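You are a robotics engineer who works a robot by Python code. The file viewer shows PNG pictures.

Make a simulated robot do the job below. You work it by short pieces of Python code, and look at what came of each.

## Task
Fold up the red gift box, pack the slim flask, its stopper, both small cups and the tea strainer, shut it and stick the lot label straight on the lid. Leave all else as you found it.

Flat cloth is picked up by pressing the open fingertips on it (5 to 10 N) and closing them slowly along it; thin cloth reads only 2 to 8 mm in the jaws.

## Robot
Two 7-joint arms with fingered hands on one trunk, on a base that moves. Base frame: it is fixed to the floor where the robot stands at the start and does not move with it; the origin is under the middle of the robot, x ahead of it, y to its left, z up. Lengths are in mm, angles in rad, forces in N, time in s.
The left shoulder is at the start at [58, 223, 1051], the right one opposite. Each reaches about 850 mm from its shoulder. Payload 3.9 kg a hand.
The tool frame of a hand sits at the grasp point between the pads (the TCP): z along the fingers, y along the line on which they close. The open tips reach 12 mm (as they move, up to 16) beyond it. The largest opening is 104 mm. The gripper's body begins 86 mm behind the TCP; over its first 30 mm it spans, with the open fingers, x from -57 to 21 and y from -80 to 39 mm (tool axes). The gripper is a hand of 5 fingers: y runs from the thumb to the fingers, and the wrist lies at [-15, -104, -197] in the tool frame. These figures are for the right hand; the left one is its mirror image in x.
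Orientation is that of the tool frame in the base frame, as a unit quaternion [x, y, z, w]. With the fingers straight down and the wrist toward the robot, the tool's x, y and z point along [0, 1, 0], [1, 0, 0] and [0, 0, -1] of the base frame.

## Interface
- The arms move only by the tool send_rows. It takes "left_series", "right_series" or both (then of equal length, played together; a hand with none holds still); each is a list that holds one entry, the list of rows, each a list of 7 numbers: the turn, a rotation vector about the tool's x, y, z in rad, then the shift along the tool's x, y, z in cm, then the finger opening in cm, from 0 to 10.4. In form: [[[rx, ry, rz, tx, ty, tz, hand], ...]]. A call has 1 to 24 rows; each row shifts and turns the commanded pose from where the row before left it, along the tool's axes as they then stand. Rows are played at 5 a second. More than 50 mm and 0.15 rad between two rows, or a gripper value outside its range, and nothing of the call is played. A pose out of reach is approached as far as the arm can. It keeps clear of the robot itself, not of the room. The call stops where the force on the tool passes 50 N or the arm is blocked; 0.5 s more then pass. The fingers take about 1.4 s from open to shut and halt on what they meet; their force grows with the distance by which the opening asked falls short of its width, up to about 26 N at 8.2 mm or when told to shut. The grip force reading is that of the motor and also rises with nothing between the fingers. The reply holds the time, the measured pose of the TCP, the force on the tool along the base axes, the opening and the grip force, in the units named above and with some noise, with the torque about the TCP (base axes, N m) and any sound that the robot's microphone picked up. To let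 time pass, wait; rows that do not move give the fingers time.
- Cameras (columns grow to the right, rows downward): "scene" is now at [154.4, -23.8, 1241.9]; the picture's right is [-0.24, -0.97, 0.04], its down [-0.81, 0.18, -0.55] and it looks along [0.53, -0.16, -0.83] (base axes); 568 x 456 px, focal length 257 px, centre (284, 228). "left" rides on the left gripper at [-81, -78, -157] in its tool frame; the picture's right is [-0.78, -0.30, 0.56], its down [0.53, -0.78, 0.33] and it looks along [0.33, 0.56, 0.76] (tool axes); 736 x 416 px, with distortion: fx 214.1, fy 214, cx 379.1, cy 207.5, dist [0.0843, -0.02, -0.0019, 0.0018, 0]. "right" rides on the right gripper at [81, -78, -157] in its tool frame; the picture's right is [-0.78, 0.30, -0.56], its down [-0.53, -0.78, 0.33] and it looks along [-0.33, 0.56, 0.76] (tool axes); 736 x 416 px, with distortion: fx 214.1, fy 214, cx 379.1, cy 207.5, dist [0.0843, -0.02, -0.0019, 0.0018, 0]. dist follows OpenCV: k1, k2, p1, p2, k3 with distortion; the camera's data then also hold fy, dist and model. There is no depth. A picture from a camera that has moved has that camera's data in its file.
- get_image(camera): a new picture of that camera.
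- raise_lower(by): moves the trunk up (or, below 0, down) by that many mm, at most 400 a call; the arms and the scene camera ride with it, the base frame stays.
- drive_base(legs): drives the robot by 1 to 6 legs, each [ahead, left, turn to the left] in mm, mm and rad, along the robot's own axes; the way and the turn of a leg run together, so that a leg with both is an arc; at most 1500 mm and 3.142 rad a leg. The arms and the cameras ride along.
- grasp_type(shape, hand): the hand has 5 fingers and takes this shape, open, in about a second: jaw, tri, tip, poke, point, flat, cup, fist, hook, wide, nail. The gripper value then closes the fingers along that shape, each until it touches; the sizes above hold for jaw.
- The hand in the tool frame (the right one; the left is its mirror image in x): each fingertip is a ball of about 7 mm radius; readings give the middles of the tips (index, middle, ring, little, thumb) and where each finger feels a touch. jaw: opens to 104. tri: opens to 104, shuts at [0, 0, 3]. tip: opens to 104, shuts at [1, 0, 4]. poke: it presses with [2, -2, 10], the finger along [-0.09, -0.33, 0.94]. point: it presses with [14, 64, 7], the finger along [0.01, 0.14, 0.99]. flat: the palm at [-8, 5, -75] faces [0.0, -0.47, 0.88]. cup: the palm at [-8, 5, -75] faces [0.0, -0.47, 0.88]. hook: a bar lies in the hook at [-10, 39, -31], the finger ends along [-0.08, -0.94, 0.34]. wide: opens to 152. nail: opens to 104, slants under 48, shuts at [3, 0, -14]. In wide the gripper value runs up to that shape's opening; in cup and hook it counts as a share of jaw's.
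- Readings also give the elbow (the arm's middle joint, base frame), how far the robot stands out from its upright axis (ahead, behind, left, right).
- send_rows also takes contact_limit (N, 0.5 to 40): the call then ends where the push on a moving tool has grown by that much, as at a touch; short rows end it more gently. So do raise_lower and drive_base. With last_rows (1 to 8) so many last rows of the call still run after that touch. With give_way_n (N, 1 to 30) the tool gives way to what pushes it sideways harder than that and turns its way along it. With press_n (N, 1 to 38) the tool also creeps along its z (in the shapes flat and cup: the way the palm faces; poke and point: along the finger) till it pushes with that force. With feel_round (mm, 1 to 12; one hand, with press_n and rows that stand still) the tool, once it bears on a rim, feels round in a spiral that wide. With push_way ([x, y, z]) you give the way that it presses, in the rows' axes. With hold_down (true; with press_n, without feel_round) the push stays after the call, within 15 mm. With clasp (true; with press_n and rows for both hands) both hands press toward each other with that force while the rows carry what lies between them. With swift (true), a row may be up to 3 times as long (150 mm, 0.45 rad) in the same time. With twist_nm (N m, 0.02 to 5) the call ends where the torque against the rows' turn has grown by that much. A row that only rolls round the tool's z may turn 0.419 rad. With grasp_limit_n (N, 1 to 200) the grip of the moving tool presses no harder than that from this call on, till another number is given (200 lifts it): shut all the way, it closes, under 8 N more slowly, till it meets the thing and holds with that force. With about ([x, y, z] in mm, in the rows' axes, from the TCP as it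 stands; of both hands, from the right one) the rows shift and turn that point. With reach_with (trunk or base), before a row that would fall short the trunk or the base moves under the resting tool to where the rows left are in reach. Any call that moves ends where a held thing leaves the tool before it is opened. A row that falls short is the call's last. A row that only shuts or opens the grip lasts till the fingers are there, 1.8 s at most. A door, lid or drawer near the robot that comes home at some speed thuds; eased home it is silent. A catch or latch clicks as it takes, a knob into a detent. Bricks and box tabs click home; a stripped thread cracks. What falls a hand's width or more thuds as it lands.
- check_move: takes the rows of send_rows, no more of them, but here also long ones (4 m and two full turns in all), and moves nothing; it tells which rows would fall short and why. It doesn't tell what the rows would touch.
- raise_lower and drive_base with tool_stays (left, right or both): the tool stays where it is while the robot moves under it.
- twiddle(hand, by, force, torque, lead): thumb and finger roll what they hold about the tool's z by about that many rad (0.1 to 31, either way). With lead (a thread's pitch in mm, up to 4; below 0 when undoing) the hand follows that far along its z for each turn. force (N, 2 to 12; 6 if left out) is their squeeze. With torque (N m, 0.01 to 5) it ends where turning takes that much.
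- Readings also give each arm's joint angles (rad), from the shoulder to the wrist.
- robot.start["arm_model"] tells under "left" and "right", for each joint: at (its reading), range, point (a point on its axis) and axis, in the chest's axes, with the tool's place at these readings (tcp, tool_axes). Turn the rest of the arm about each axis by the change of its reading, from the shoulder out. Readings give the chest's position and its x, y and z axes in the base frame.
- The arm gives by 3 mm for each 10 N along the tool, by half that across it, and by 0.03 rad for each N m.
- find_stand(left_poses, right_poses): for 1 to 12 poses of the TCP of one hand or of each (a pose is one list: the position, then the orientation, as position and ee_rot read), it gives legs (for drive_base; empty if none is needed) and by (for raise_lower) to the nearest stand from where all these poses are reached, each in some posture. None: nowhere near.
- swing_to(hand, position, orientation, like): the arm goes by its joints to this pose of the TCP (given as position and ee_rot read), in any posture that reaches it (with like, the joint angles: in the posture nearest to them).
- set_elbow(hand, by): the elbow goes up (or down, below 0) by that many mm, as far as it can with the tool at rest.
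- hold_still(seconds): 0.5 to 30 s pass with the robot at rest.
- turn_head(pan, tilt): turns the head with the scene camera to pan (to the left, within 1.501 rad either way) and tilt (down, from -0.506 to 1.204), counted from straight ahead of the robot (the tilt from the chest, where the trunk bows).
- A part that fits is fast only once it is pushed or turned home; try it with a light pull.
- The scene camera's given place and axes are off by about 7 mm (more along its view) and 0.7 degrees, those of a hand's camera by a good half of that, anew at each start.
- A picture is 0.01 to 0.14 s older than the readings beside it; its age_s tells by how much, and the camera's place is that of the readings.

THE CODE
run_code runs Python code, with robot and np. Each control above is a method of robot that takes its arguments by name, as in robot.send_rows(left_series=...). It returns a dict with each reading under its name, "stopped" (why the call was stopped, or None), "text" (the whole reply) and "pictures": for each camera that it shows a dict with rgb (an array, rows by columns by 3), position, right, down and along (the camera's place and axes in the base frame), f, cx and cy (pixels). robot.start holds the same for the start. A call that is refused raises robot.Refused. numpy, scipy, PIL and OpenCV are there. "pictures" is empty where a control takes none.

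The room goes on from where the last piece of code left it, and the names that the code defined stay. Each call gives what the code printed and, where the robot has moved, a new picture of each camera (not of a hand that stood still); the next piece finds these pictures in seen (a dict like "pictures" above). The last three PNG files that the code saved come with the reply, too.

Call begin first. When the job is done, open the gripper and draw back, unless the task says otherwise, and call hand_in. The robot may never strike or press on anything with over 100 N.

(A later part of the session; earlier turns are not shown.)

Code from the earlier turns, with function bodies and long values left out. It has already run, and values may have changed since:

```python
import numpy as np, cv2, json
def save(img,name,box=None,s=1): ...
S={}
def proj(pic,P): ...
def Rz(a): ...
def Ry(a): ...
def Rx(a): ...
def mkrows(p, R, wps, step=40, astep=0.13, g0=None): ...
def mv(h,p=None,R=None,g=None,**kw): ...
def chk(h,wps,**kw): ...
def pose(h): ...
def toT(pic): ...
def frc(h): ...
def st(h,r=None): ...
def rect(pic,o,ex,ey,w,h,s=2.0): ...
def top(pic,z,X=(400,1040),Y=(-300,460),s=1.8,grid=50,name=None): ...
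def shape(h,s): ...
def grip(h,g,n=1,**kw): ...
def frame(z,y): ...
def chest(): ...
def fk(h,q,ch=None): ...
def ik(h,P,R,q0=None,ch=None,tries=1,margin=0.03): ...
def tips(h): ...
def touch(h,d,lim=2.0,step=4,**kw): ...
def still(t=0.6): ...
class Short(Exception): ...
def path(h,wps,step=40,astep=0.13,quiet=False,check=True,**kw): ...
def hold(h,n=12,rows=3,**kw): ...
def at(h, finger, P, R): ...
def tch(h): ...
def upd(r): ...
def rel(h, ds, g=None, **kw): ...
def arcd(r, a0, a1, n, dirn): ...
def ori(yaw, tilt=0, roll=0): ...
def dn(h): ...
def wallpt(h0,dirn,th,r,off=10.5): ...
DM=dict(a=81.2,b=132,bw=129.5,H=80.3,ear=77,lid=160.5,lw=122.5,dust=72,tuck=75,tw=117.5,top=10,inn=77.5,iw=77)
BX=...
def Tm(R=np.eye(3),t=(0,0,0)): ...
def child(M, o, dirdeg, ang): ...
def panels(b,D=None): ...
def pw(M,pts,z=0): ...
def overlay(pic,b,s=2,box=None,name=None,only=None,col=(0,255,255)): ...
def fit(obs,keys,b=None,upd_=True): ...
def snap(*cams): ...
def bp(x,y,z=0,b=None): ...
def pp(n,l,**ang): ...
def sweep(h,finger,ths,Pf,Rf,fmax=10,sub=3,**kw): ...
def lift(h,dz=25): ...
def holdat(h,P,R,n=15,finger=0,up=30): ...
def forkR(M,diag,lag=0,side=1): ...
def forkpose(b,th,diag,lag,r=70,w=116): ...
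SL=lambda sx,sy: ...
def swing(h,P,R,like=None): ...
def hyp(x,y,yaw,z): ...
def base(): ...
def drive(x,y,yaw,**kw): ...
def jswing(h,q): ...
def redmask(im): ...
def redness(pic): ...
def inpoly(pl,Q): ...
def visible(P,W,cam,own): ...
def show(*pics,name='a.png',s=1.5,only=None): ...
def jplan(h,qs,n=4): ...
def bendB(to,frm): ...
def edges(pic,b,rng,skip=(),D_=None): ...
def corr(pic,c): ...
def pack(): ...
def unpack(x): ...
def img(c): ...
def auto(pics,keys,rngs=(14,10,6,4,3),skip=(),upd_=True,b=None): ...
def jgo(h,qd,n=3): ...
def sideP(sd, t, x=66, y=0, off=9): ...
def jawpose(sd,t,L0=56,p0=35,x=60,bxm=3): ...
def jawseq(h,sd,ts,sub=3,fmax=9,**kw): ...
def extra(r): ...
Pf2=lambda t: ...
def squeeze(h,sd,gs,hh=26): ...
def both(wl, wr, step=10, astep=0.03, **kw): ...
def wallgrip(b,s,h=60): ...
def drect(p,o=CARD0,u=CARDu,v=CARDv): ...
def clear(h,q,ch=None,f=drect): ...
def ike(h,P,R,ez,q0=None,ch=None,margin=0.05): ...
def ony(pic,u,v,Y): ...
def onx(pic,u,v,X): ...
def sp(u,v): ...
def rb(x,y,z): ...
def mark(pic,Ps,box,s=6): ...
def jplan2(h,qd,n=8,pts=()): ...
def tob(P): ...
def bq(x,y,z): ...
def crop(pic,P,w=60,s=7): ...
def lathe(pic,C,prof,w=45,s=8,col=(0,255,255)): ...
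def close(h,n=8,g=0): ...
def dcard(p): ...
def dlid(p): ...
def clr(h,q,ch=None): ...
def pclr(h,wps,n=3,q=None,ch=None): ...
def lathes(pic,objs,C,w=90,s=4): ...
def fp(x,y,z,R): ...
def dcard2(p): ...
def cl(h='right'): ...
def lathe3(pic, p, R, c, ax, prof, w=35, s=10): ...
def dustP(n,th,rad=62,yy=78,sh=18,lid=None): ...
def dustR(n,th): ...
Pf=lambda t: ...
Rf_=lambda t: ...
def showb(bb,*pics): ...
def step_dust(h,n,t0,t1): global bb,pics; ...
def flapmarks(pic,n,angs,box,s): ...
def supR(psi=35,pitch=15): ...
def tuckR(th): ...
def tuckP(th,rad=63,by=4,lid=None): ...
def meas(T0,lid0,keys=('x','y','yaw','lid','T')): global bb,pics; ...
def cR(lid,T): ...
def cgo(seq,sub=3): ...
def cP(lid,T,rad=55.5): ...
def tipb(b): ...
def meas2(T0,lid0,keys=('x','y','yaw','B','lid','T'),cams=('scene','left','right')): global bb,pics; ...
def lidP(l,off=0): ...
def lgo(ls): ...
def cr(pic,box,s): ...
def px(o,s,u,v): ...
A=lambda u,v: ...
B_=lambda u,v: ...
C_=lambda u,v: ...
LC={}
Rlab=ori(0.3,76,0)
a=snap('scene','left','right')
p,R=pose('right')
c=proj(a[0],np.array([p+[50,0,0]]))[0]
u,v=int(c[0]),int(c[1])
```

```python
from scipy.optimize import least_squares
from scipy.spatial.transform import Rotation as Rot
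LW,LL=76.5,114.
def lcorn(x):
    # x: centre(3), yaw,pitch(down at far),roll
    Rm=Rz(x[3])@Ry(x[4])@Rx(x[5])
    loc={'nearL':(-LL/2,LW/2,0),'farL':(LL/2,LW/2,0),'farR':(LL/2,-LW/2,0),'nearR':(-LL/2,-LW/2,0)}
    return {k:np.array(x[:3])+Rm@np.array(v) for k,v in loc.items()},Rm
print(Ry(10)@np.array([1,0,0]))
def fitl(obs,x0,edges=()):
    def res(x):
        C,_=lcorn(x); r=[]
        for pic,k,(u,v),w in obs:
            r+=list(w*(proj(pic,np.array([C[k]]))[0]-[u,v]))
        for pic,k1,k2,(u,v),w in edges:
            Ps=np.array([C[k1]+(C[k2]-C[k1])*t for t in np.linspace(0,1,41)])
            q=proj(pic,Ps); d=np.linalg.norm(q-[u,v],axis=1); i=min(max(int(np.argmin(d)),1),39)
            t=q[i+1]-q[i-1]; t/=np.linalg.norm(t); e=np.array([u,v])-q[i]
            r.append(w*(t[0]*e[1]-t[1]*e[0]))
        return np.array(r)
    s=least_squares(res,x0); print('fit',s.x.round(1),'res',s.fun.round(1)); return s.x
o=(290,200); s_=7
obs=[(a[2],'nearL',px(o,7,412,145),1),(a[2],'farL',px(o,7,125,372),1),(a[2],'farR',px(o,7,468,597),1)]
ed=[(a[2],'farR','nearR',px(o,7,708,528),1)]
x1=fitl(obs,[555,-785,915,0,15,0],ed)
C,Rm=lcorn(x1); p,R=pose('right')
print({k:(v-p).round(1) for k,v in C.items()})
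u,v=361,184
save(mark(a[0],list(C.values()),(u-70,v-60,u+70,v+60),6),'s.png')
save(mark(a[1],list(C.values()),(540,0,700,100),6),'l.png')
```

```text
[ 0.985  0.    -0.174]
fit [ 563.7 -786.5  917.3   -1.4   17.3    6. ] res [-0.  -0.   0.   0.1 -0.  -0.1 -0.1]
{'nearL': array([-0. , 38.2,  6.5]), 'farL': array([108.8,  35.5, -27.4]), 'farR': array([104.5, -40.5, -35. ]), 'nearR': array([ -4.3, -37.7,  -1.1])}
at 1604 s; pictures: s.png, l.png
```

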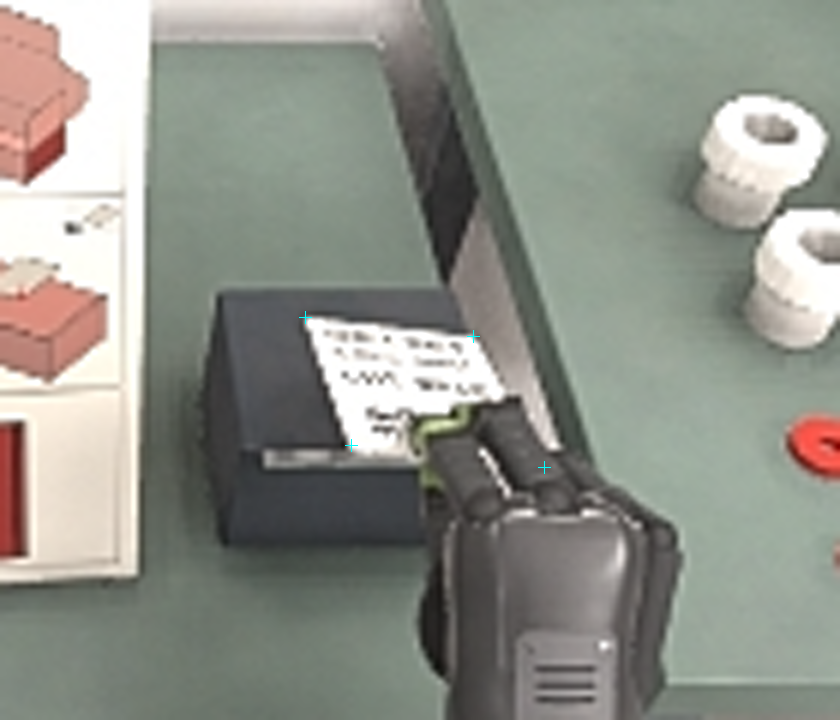

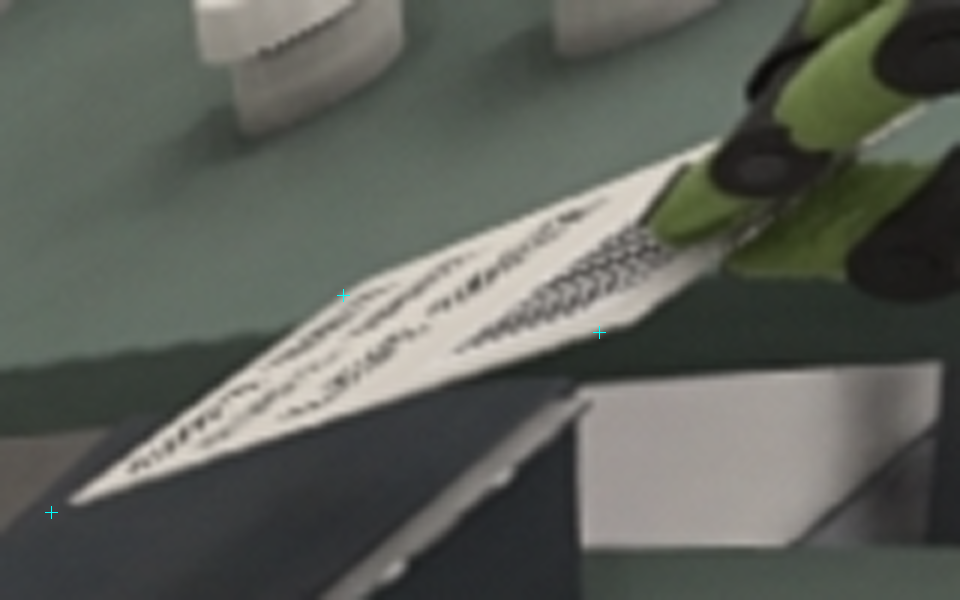

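```python
Cin={k:R.T@(v-p) for k,v in C.items()}   # label corners in the tool frame
path('right',[(np.array([465,-770,1000.]),Rlab)],step=12)
print(tch('right'), np.round(S['right_joint_angles'],2) if 'right_joint_angles' in S else [k for k in S if 'joint' in k])
print(extra(S) if False else '')
b=snap('scene','right')
p,R=pose('right')
save(mark(b[1],[p+R@v for v in Cin.values()],(290,200,430,300),7),'r.png')
```

```text
> right_touch: [[8.4, 2.4, 2.8], [-9.1, -0.4, 2.6], -, -, [-0.6, 0.0, 3.6]]
right p [ 466.2 -768.7  999.3] z [ 0.97  0.   -0.24] y [0.24 0.   0.97] F [ 0.3 -0.4  1. ] gap 0.0 gf 12.1 stop None t 1606.7
[[8.4, 2.4, 2.8], [-9.1, -0.4, 2.6], None, None, [-0.6, 0.0, 3.6]] ['left_joint angles', 'right_joint angles', "left joints allow a turn about the tool's z of", "right joints allow a turn about the tool's z of"]
at 1607 s; pictures: scene, right, r.png
```

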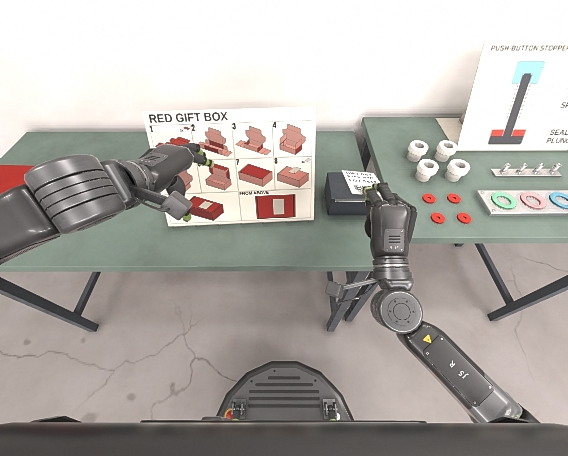

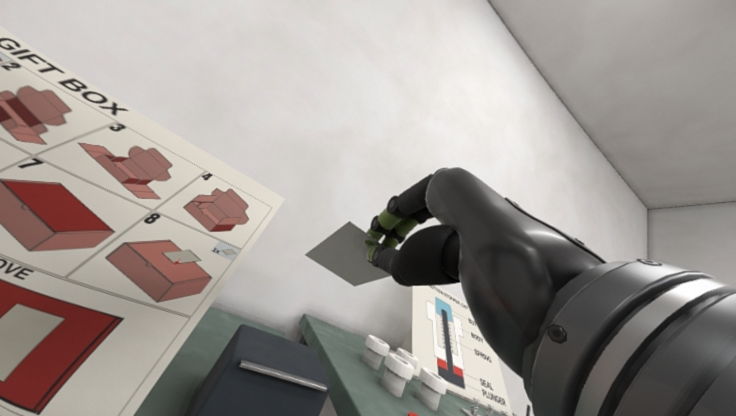

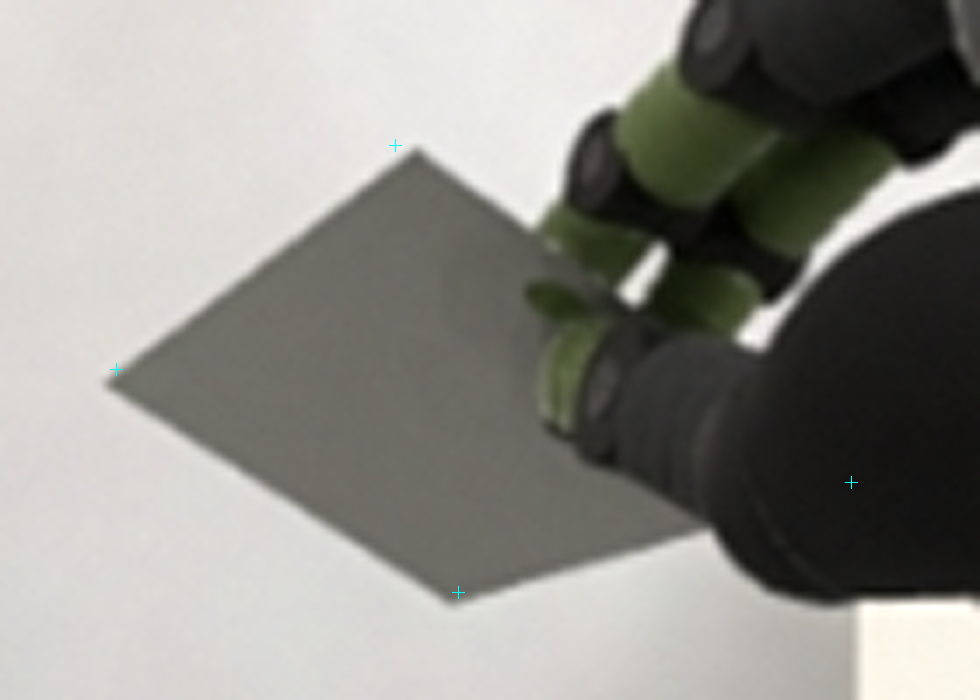

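```python
print(np.array(S['right_fingertips']['index']),np.array(S['right_fingertips']['middle']),np.array(S['right_fingertips']['thumb']))
still(2.0)
print(np.array(S['right_fingertips']['index']),np.array(S['right_fingertips']['middle']),np.array(S['right_fingertips']['thumb']),tch('right'))
c=snap('right')
save(np.hstack([cr(b[1],(295,210,405,295),6),cr(c,(295,210,405,295),6)]),'r.png')
```

```text
Traceback (most recent call last):
  File "code232", line 1, in <module>
    print(np.array(S['right_fingertips']['index']),np.array(S['right_fingertips']['middle']),np.array(S['right_fingertips']['thumb']))
                   ~~~~~~~~~~~~~~~~~~~~~^^^^^^^^^
TypeError: list indices must be integers or slices, not str
at 1607 s; pictures: none, as the robot has not moved
```

```python
print(S['right_fingertips'])
still(2.0)
print(S['right_fingertips'],tch('right'))
c=snap('right')
save(np.hstack([cr(b[1],(295,210,405,295),6),cr(c,(295,210,405,295),6)]),'r.png')
```

```text
[[8.7, 7.3, 4.3], [-8.9, 5.5, 3.6], [-24.7, -4.9, -66.3], [-37.5, -5.4, -70.0], [-0.3, -5.1, 2.3]]
[[8.7, 7.3, 4.3], [-9.1, 5.4, 3.8], [-24.7, -4.9, -66.3], [-37.5, -5.4, -70.0], [-0.3, -5.1, 2.3]] [[9.3, 1.6, 2.9], [-9.3, 0.2, 3.3], None, None, [-0.3, 0.0, 2.5]]
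at 1609 s; pictures: scene, r.png
```

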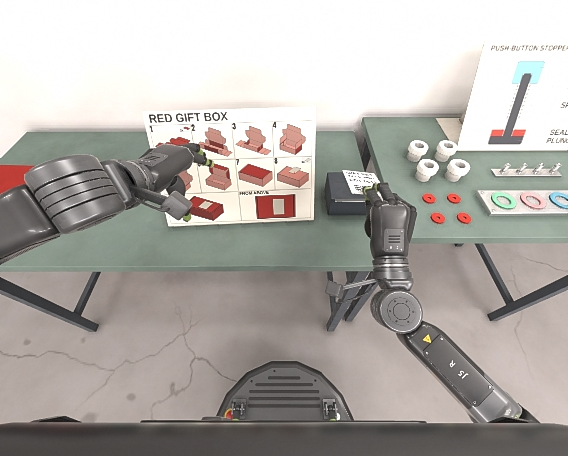

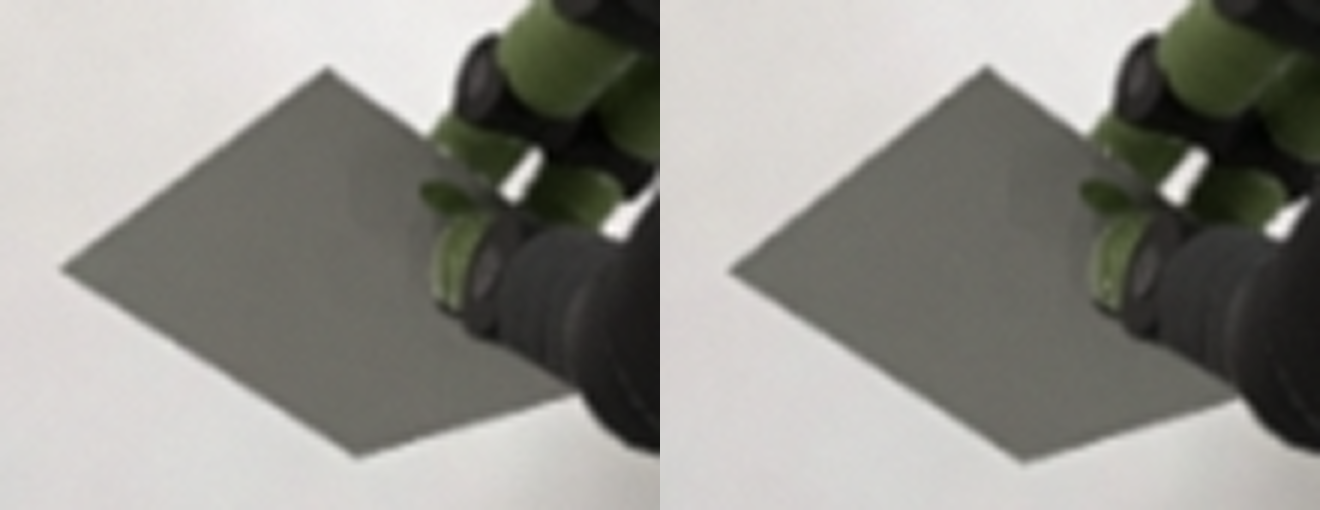

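```python
drive(30,260,0)
print(S['right_fingertips'],tch('right'))
d=snap('scene','left','right')
save(np.hstack([cr(c,(295,210,405,295),6),cr(d[2],(295,210,405,295),6)]),'r.png')
st('right');st('left')
```

```text
base [ 27.4 265.8   0.2] None
[[8.3, 7.0, 3.5], [-8.7, 5.3, 3.5], [-24.7, -4.9, -66.3], [-37.5, -5.4, -70.0], [-0.3, -5.1, 2.3]] [[8.9, 2.5, 3.3], [-7.7, 0.3, 2.7], None, None, [-1.1, 0.5, 3.9]]
right p [474.7  95.4 999.1] z [ 0.97  0.   -0.24] y [0.24 0.   0.97] F [0.2 0.3 0.3] gap 0.0 gf 11.9 stop None t 1613.4
left p [ 466.   436.8 1020.1] z [ 0.33 -0.1  -0.94] y [ 0.9  -0.25  0.35] F [-0.  -0.1  0.1] gap 98.8 gf 0.1 stop None t 1613.4
at 1613 s; pictures: scene, right, left, r.png
```

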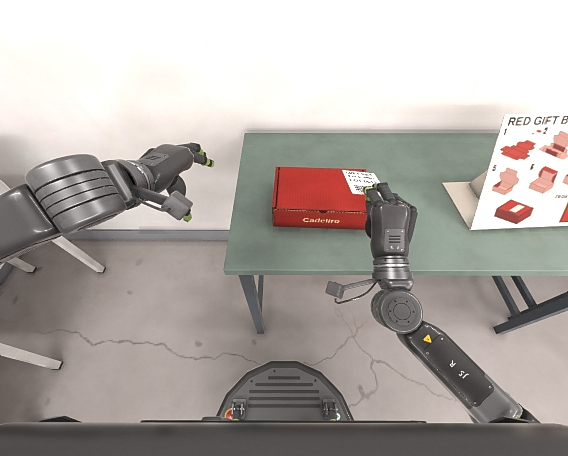

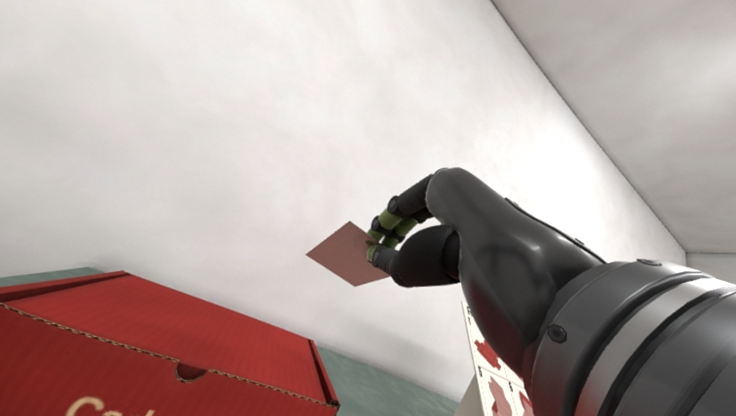

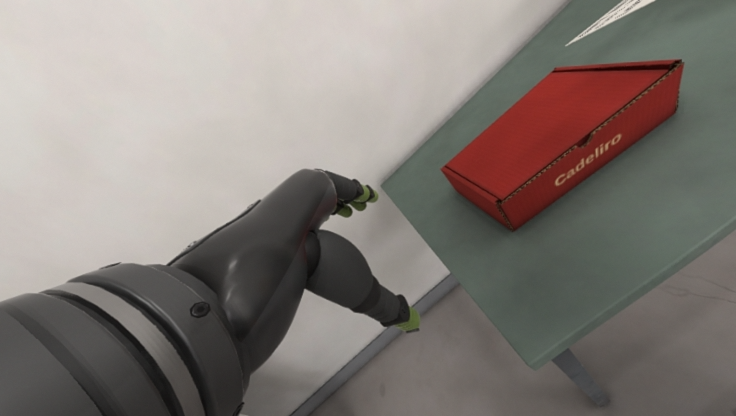

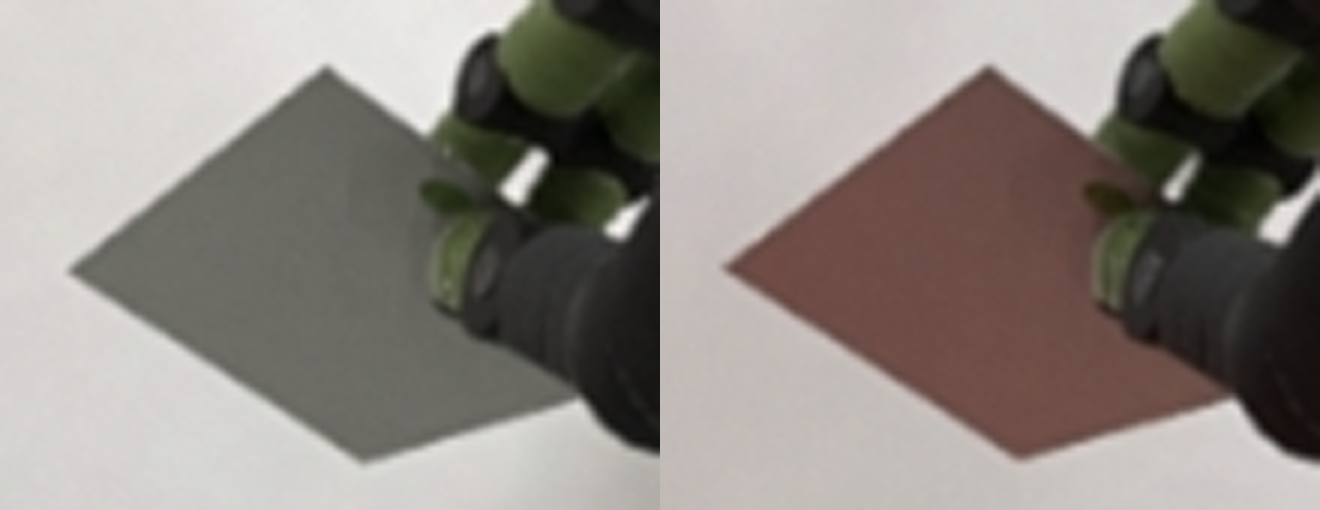

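```python
print(DM)
for pics in ([d[0]],[d[1]],[d[2]],d):
    bb_=auto(pics,['x','y','yaw'],rngs=(8,6,4,3),upd_=False,skip=('FL','FR','BL','BR','DL','DR','T','L3','R3'))
BX.update(bb_)
P=panels(BX); lidc=pw(P['lid'][0],[(x,y,0) for x,y in P['lid'][1]]); print(lidc, tob(lidc))
save(mark(d[1],lidc,(430,45,700,240),4.5),'l.png')
save(mark(d[0],lidc,(260,150,400,240),8),'s.png')
save(mark(d[2],lidc,(0,250,360,416),3.5),'r.png')
```

```text
{'a': 82, 'b': 133, 'bw': 130, 'H': 80, 'ear': 78, 'lid': 160.3, 'lw': 122.2, 'dust': 72.3, 'tuck': 74.7, 'tw': 117.6, 'top': 10, 'inn': 78, 'iw': 77.8}
x=628.9(0.4) y=164.7(0.8) yaw=-2.3(0.3) n 175 med 0.6
x=628.0(0.1) y=164.5(0.2) yaw=-2.2(0.1) n 244 med 1.3
x=629.3(0.4) y=164.0(0.4) yaw=-2.4(0.2) n 152 med 1.3
x=628.3(0.1) y=164.3(0.2) yaw=-2.3(0.1) n 561 med 1.2
[[707.444  38.854 861.473]
 [547.275  45.308 862.032]
 [557.115 289.51  862.032]
 [717.285 283.056 861.473]] [[  84.094 -122.2     79.973]
 [ -76.205 -122.2     80.532]
 [ -76.205  122.2     80.532]
 [  84.094  122.2     79.973]]
at 1613 s; pictures: l.png, s.png, r.png
```

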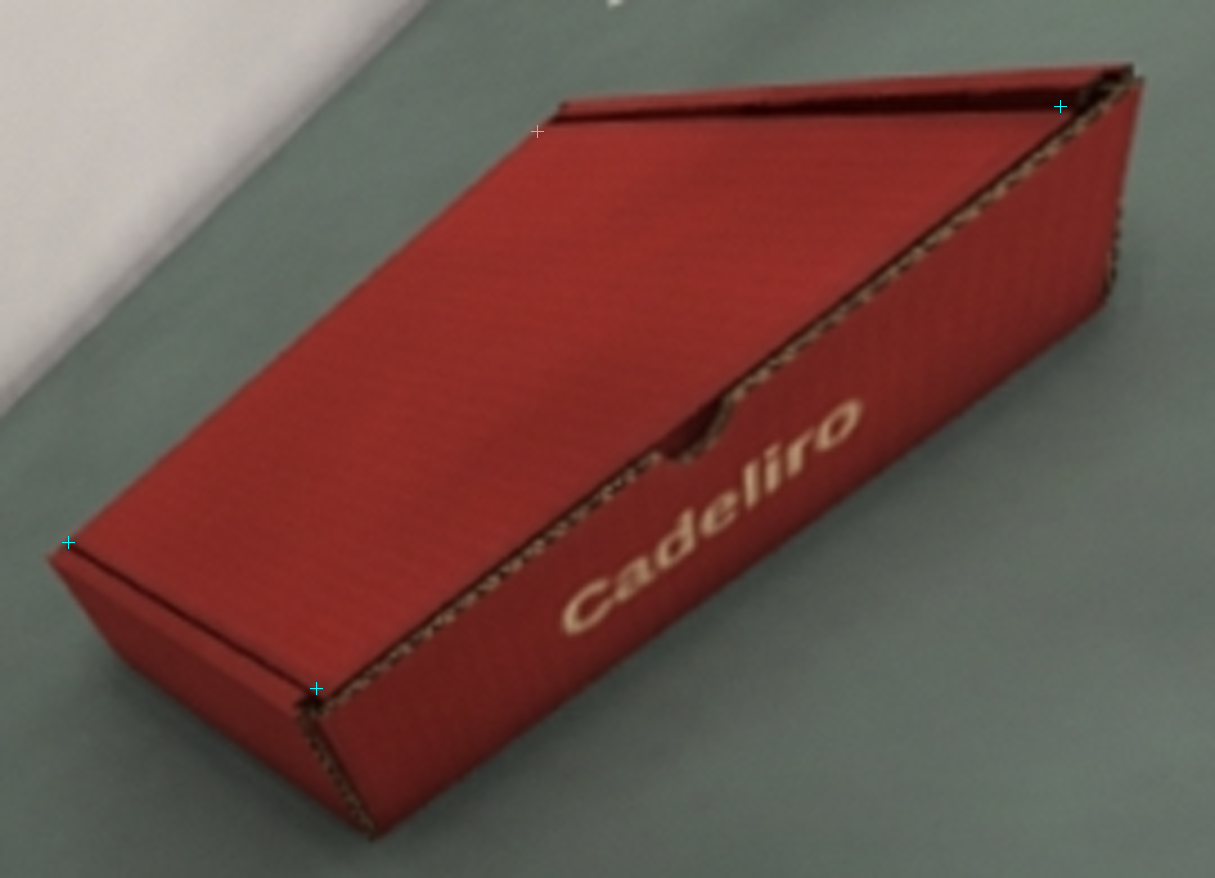

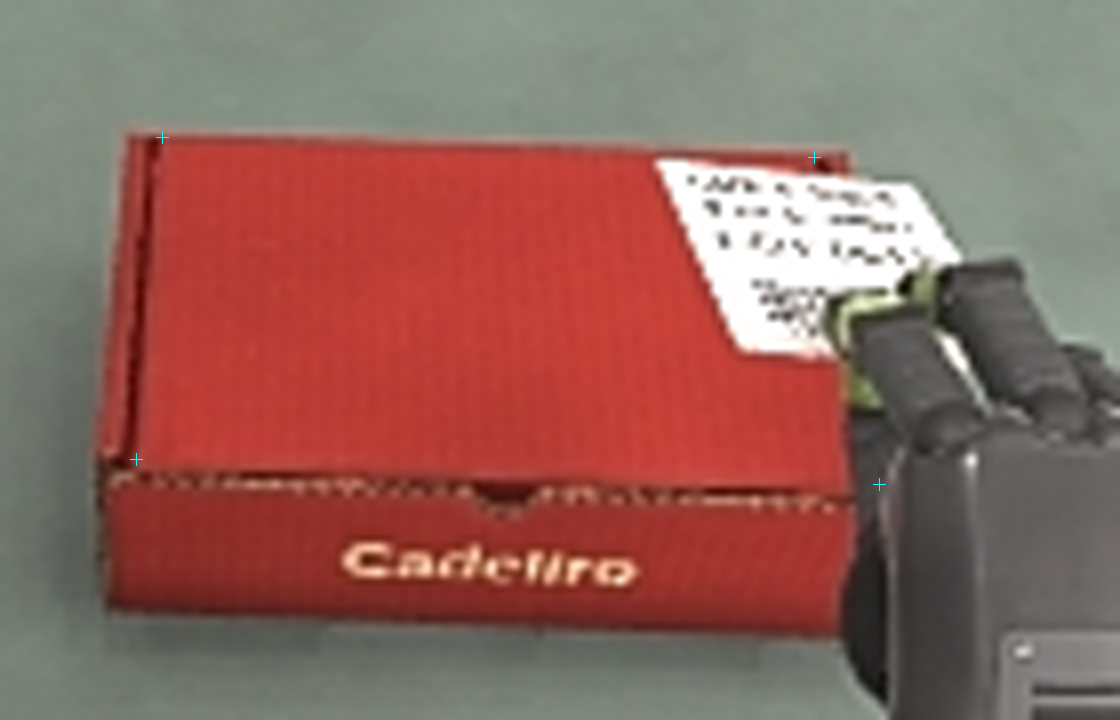

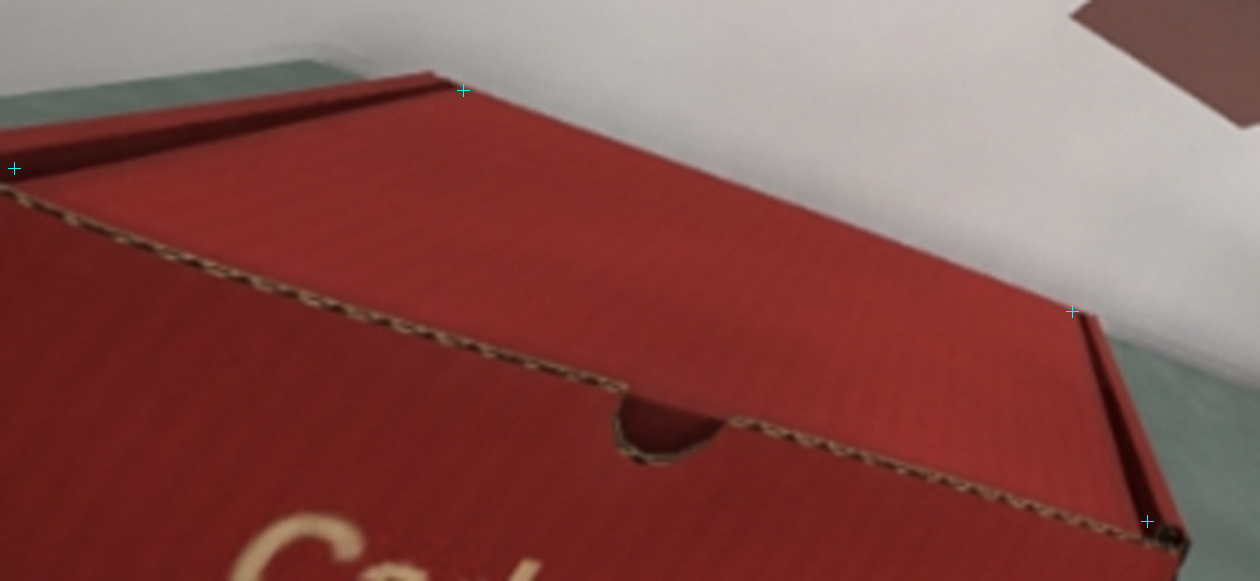

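```python
o=(295,210)
obs=[(d[2],'nearL',px(o,6,330,64),1),(d[2],'farL',px(o,6,63,267),1),(d[2],'farR',px(o,6,360,462),1)]
ed=[(d[2],'farR','nearR',px(o,6,570,398),1)]
p,R=pose('right')
x1=fitl(obs,list(p+[52,0,-15])+[0,17,5],ed)
o2=(260,150)
obs2=obs+[(d[0],'farL',px(o2,8,655,158),.7),(d[0],'farR',px(o2,8,912,183),.7),(d[0],'nearL',px(o2,8,738,351),.7)]
x2=fitl(obs2,x1,ed)
def sethand(x,p,R):
    global Lin
    C,Rm=lcorn(x); Lin=(R.T@(np.array(x[:3])-p),R.T@Rm)
    print({k:(R.T@(v-p)).round(1) for k,v in C.items()})
sethand(x2,p,R)
def handfor(far,yaw,pitch,roll=0):
    Rm=Rz(yaw)@Ry(pitch)@Rx(roll); c=np.array(far,float)-Rm@np.array([LL/2,0,0])
    Rh=Rm@Lin[1].T; return c-Rh@Lin[0],Rh
FAR=bp(61,-19,80.3); print('FAR',FAR)
Pp,Rp=handfor(FAR+[0,0,25],-2.3,x2[4]); print(Pp,Rp.round(3))
print(chk('right',[(Pp,Rp)]))
Pq,Rq=handfor(FAR,-2.3,x2[4]); print(chk('right',[(Pq+[0,0,-12],Rq),(Pq+[-60,0,-12],Rq)]))
```

```text
fit [527.   93.9 984.9  -0.1  18.4   6. ] res [-0.  -0.1  0.1  0.1 -0.1 -0.1 -0.1]
fit [524.5  94.8 984.6  -0.   18.1   5.6] res [-0.2 -0.1 -0.4 -0.1  0.1 -0.4  0.5  0.3  0.2  0.3  0.4 -0.5 -0.3]
{'nearL': array([37.5,  5.9, -4.6]), 'farL': array([ 37. ,  -2.6, 109.1]), 'farR': array([-39.1, -10.3, 108.2]), 'nearR': array([-38.6,  -1.8,  -5.5])}
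FAR [688.524 142.9   861.8  ]
[584.637 147.496 918.883] [[ 0.004  0.241  0.971]
 [ 0.995  0.091 -0.027]
 [-0.095  0.966 -0.239]]
every row is in reach
right fingertips at the last pose, as now bent (base frame): [[575.0, 204.0, 925.0], [576.0, 187.0, 925.0], [507.0, 167.0, 933.0], [503.0, 154.0, 935.0], [572.0, 195.0, 914.0]]
every row is in reach
right fingertips at the last pose, as now bent (base frame): [[515.0, 199.0, 888.0], [516.0, 182.0, 887.0], [447.0, 162.0, 896.0], [443.0, 149.0, 898.0], [512.0, 190.0, 877.0]]
at 1613 s; pictures: scene
```

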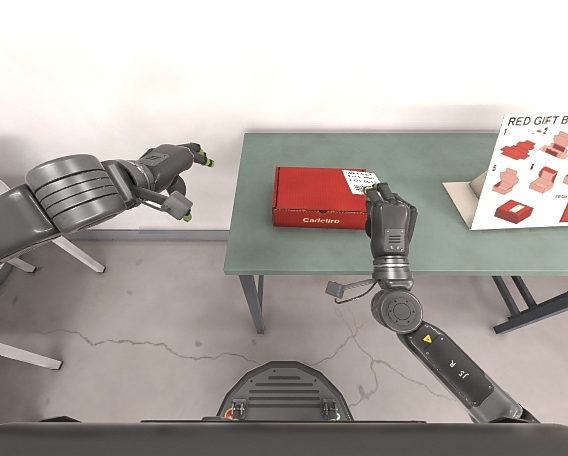

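```python
path('right',[(Pp+[-10,0,40],Rp),(Pp,Rp)],step=10)
print(S['right_fingertips'],tch('right'),[ (k,S[k]) for k in S if 'elbow' in k])
shape('left','poke')
RL=ori(-50,20,0)
print(S['left_fingertips'])
print(chk('left',[(np.array([600,300,1020.]),RL),(np.array([670,200,960.]),RL),(np.array([680,143,868.]),RL)]))
```

```text
> right_touch: [[9.9, 2.5, 3.9], [-8.2, -0.1, 3.0], -, -, [-1.0, 0.7, 2.9]]
right p [584.7 146.7 919.3] z [ 0.97 -0.03 -0.24] y [0.24 0.09 0.97] F [-0.  -0.3 -0.6] gap 0.0 gf 12.1 stop None t 1617.7
[[9.4, 6.5, 3.9], [-8.7, 5.3, 3.5], [-24.7, -4.9, -66.3], [-37.5, -5.4, -70.0], [-0.3, -5.1, 2.3]] [[9.9, 2.5, 3.9], [-8.2, -0.1, 3.0], None, None, [-1.0, 0.7, 2.9]] [('left_elbow', [133.8, 778.5, 1086.9]), ('right_elbow', [138.2, -44.7, 876.2])]
[[-1.3, 3.5, 4.5], [9.1, -3.0, -44.8], [24.5, -6.6, -50.2], [38.0, -7.9, -56.2], [-11.2, 1.1, -38.9]]
every row is in reach
left fingertips at the last pose, as now bent (base frame): [[666.0, 195.0, 865.0], [658.0, 219.0, 909.0], [666.0, 234.0, 912.0], [673.0, 245.0, 918.0], [649.0, 201.0, 905.0]]
at 1619 s; pictures: scene, right, left
```

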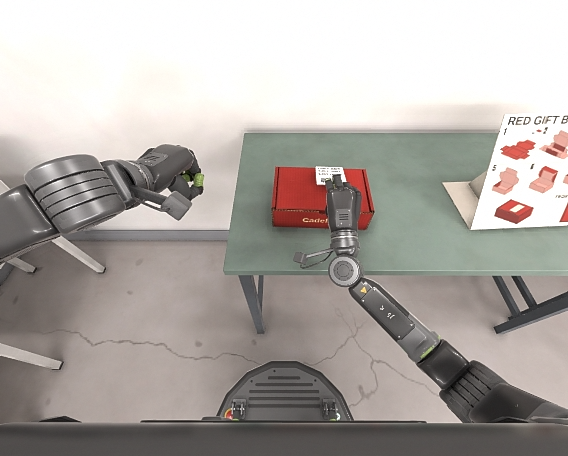

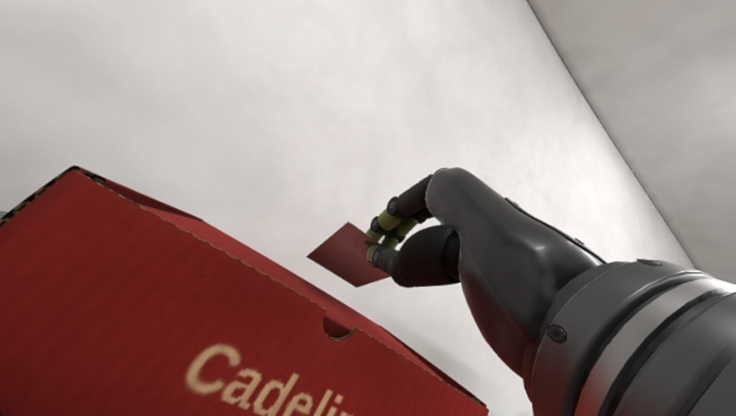

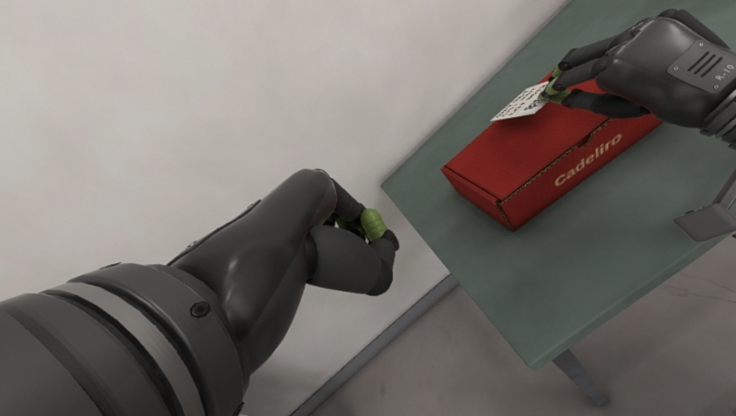

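```python
RL=ori(-68,18,0)
print(chk('left',[(np.array([600,330,1000.]),RL),(np.array([680,230,930.]),RL),(np.array([682,143,862.]),RL),(np.array([585,143,862.]),RL)]))
path('left',[(np.array([600,330,1000.]),RL),(np.array([680,235,935.]),RL)],step=25)
e=snap('scene','left','right')
p,R=pose('right')
def labnow():
    p,R=pose('right'); c=p+R@Lin[0]; Rm=R@Lin[1]
    return {k:c+Rm@np.array(v) for k,v in {'nearL':(-LL/2,LW/2,0),'farL':(LL/2,LW/2,0),'farR':(LL/2,-LW/2,0),'nearR':(-LL/2,-LW/2,0)}.items()}
Cn=labnow(); print(proj(e[1],np.array(list(Cn.values()))))
save(mark(e[1],list(Cn.values())+list(lidc),(330,40,630,280),4),'l.png')
```

```text
left hand would fall short: row 3 (row 3: the arm is stretched; short by 15.0 mm and 0.0 rad; another posture of the arm reaches the last pose; with reach_with the robot looks for a place from which the rows are in reach)
left fingertips at the last pose, as now bent (base frame): [[570.0, 187.0, 859.0], [570.0, 211.0, 903.0], [583.0, 223.0, 907.0], [593.0, 231.0, 913.0], [556.0, 197.0, 899.0]]
   > right_touch: [[9.3, 1.9, 2.9], [-7.7, 0.7, 2.9], -, -, [-0.8, 0.5, 3.0]]
left p [680.5 234.7 934. ] z [ 0.12 -0.29 -0.95] y [ 0.36 -0.88  0.31] F [-0.2 -0.5  0.1] gap 0.1 gf 0.1 stop None t 1623.3
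[[499.734 178.06 ]
 [407.581 224.719]
 [415.491 178.443]
 [493.798 120.196]]
at 1623 s; pictures: scene, left, l.png
```

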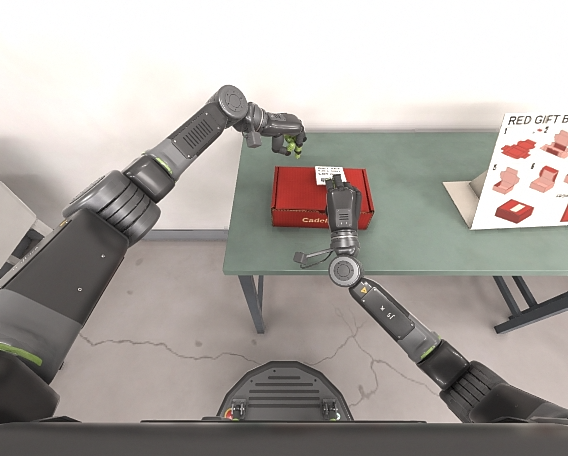

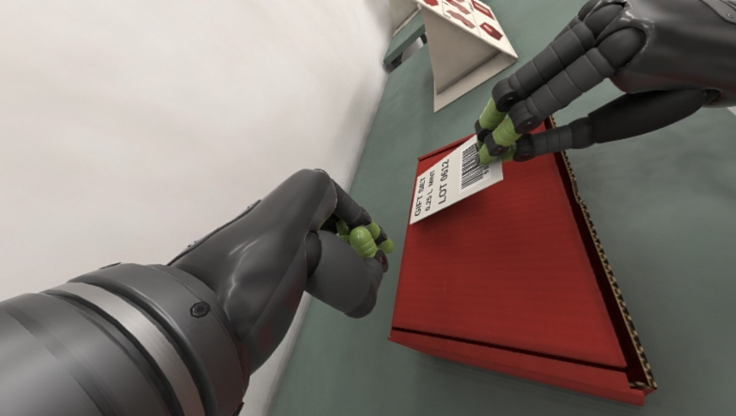

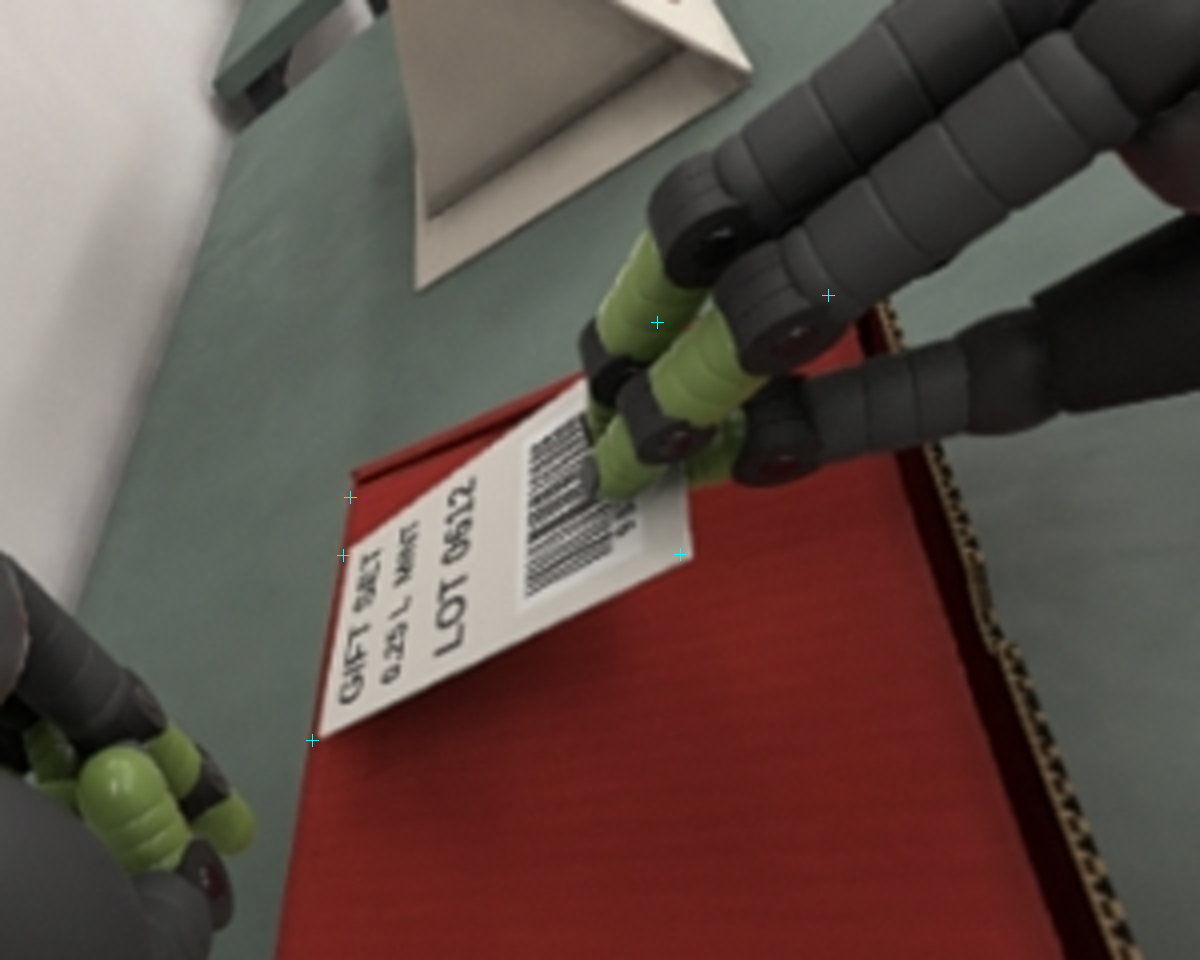

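```python
Pp2,Rp2=handfor(FAR+[0,0,7],-2.3,x2[4])
path('right',[(Pp2,Rp2)],step=4)
e=snap('scene','left','right')
Cn=labnow()
bl=auto([e[1]],['x','y','yaw'],rngs=(6,4,3),upd_=False,skip=('FL','FR','BL','BR','DL','DR','T','L3','R3'))
save(mark(e[1],list(Cn.values())+list(lidc),(380,90,680,416),4),'l.png')
save(mark(e[0],list(Cn.values())+list(lidc),(260,150,400,240),8),'s.png')
save(mark(e[2],list(Cn.values()),(290,200,430,300),7),'r.png')
```

```text
> right_touch: [[8.3, 1.8, 3.3], [-7.9, 0.2, 3.0], -, -, [-0.8, -0.3, 2.7]]
right p [582.9 148.7 903.9] z [ 0.97 -0.03 -0.25] y [0.25 0.1  0.96] F [-0.4 -1.  -1.6] gap 0.0 gf 11.9 stop None t 1625.3
x=628.4(0.4) y=166.4(0.2) yaw=-2.3(0.2) n 106 med 1.0
at 1625 s; pictures: scene, right, l.png, s.png, r.png
```

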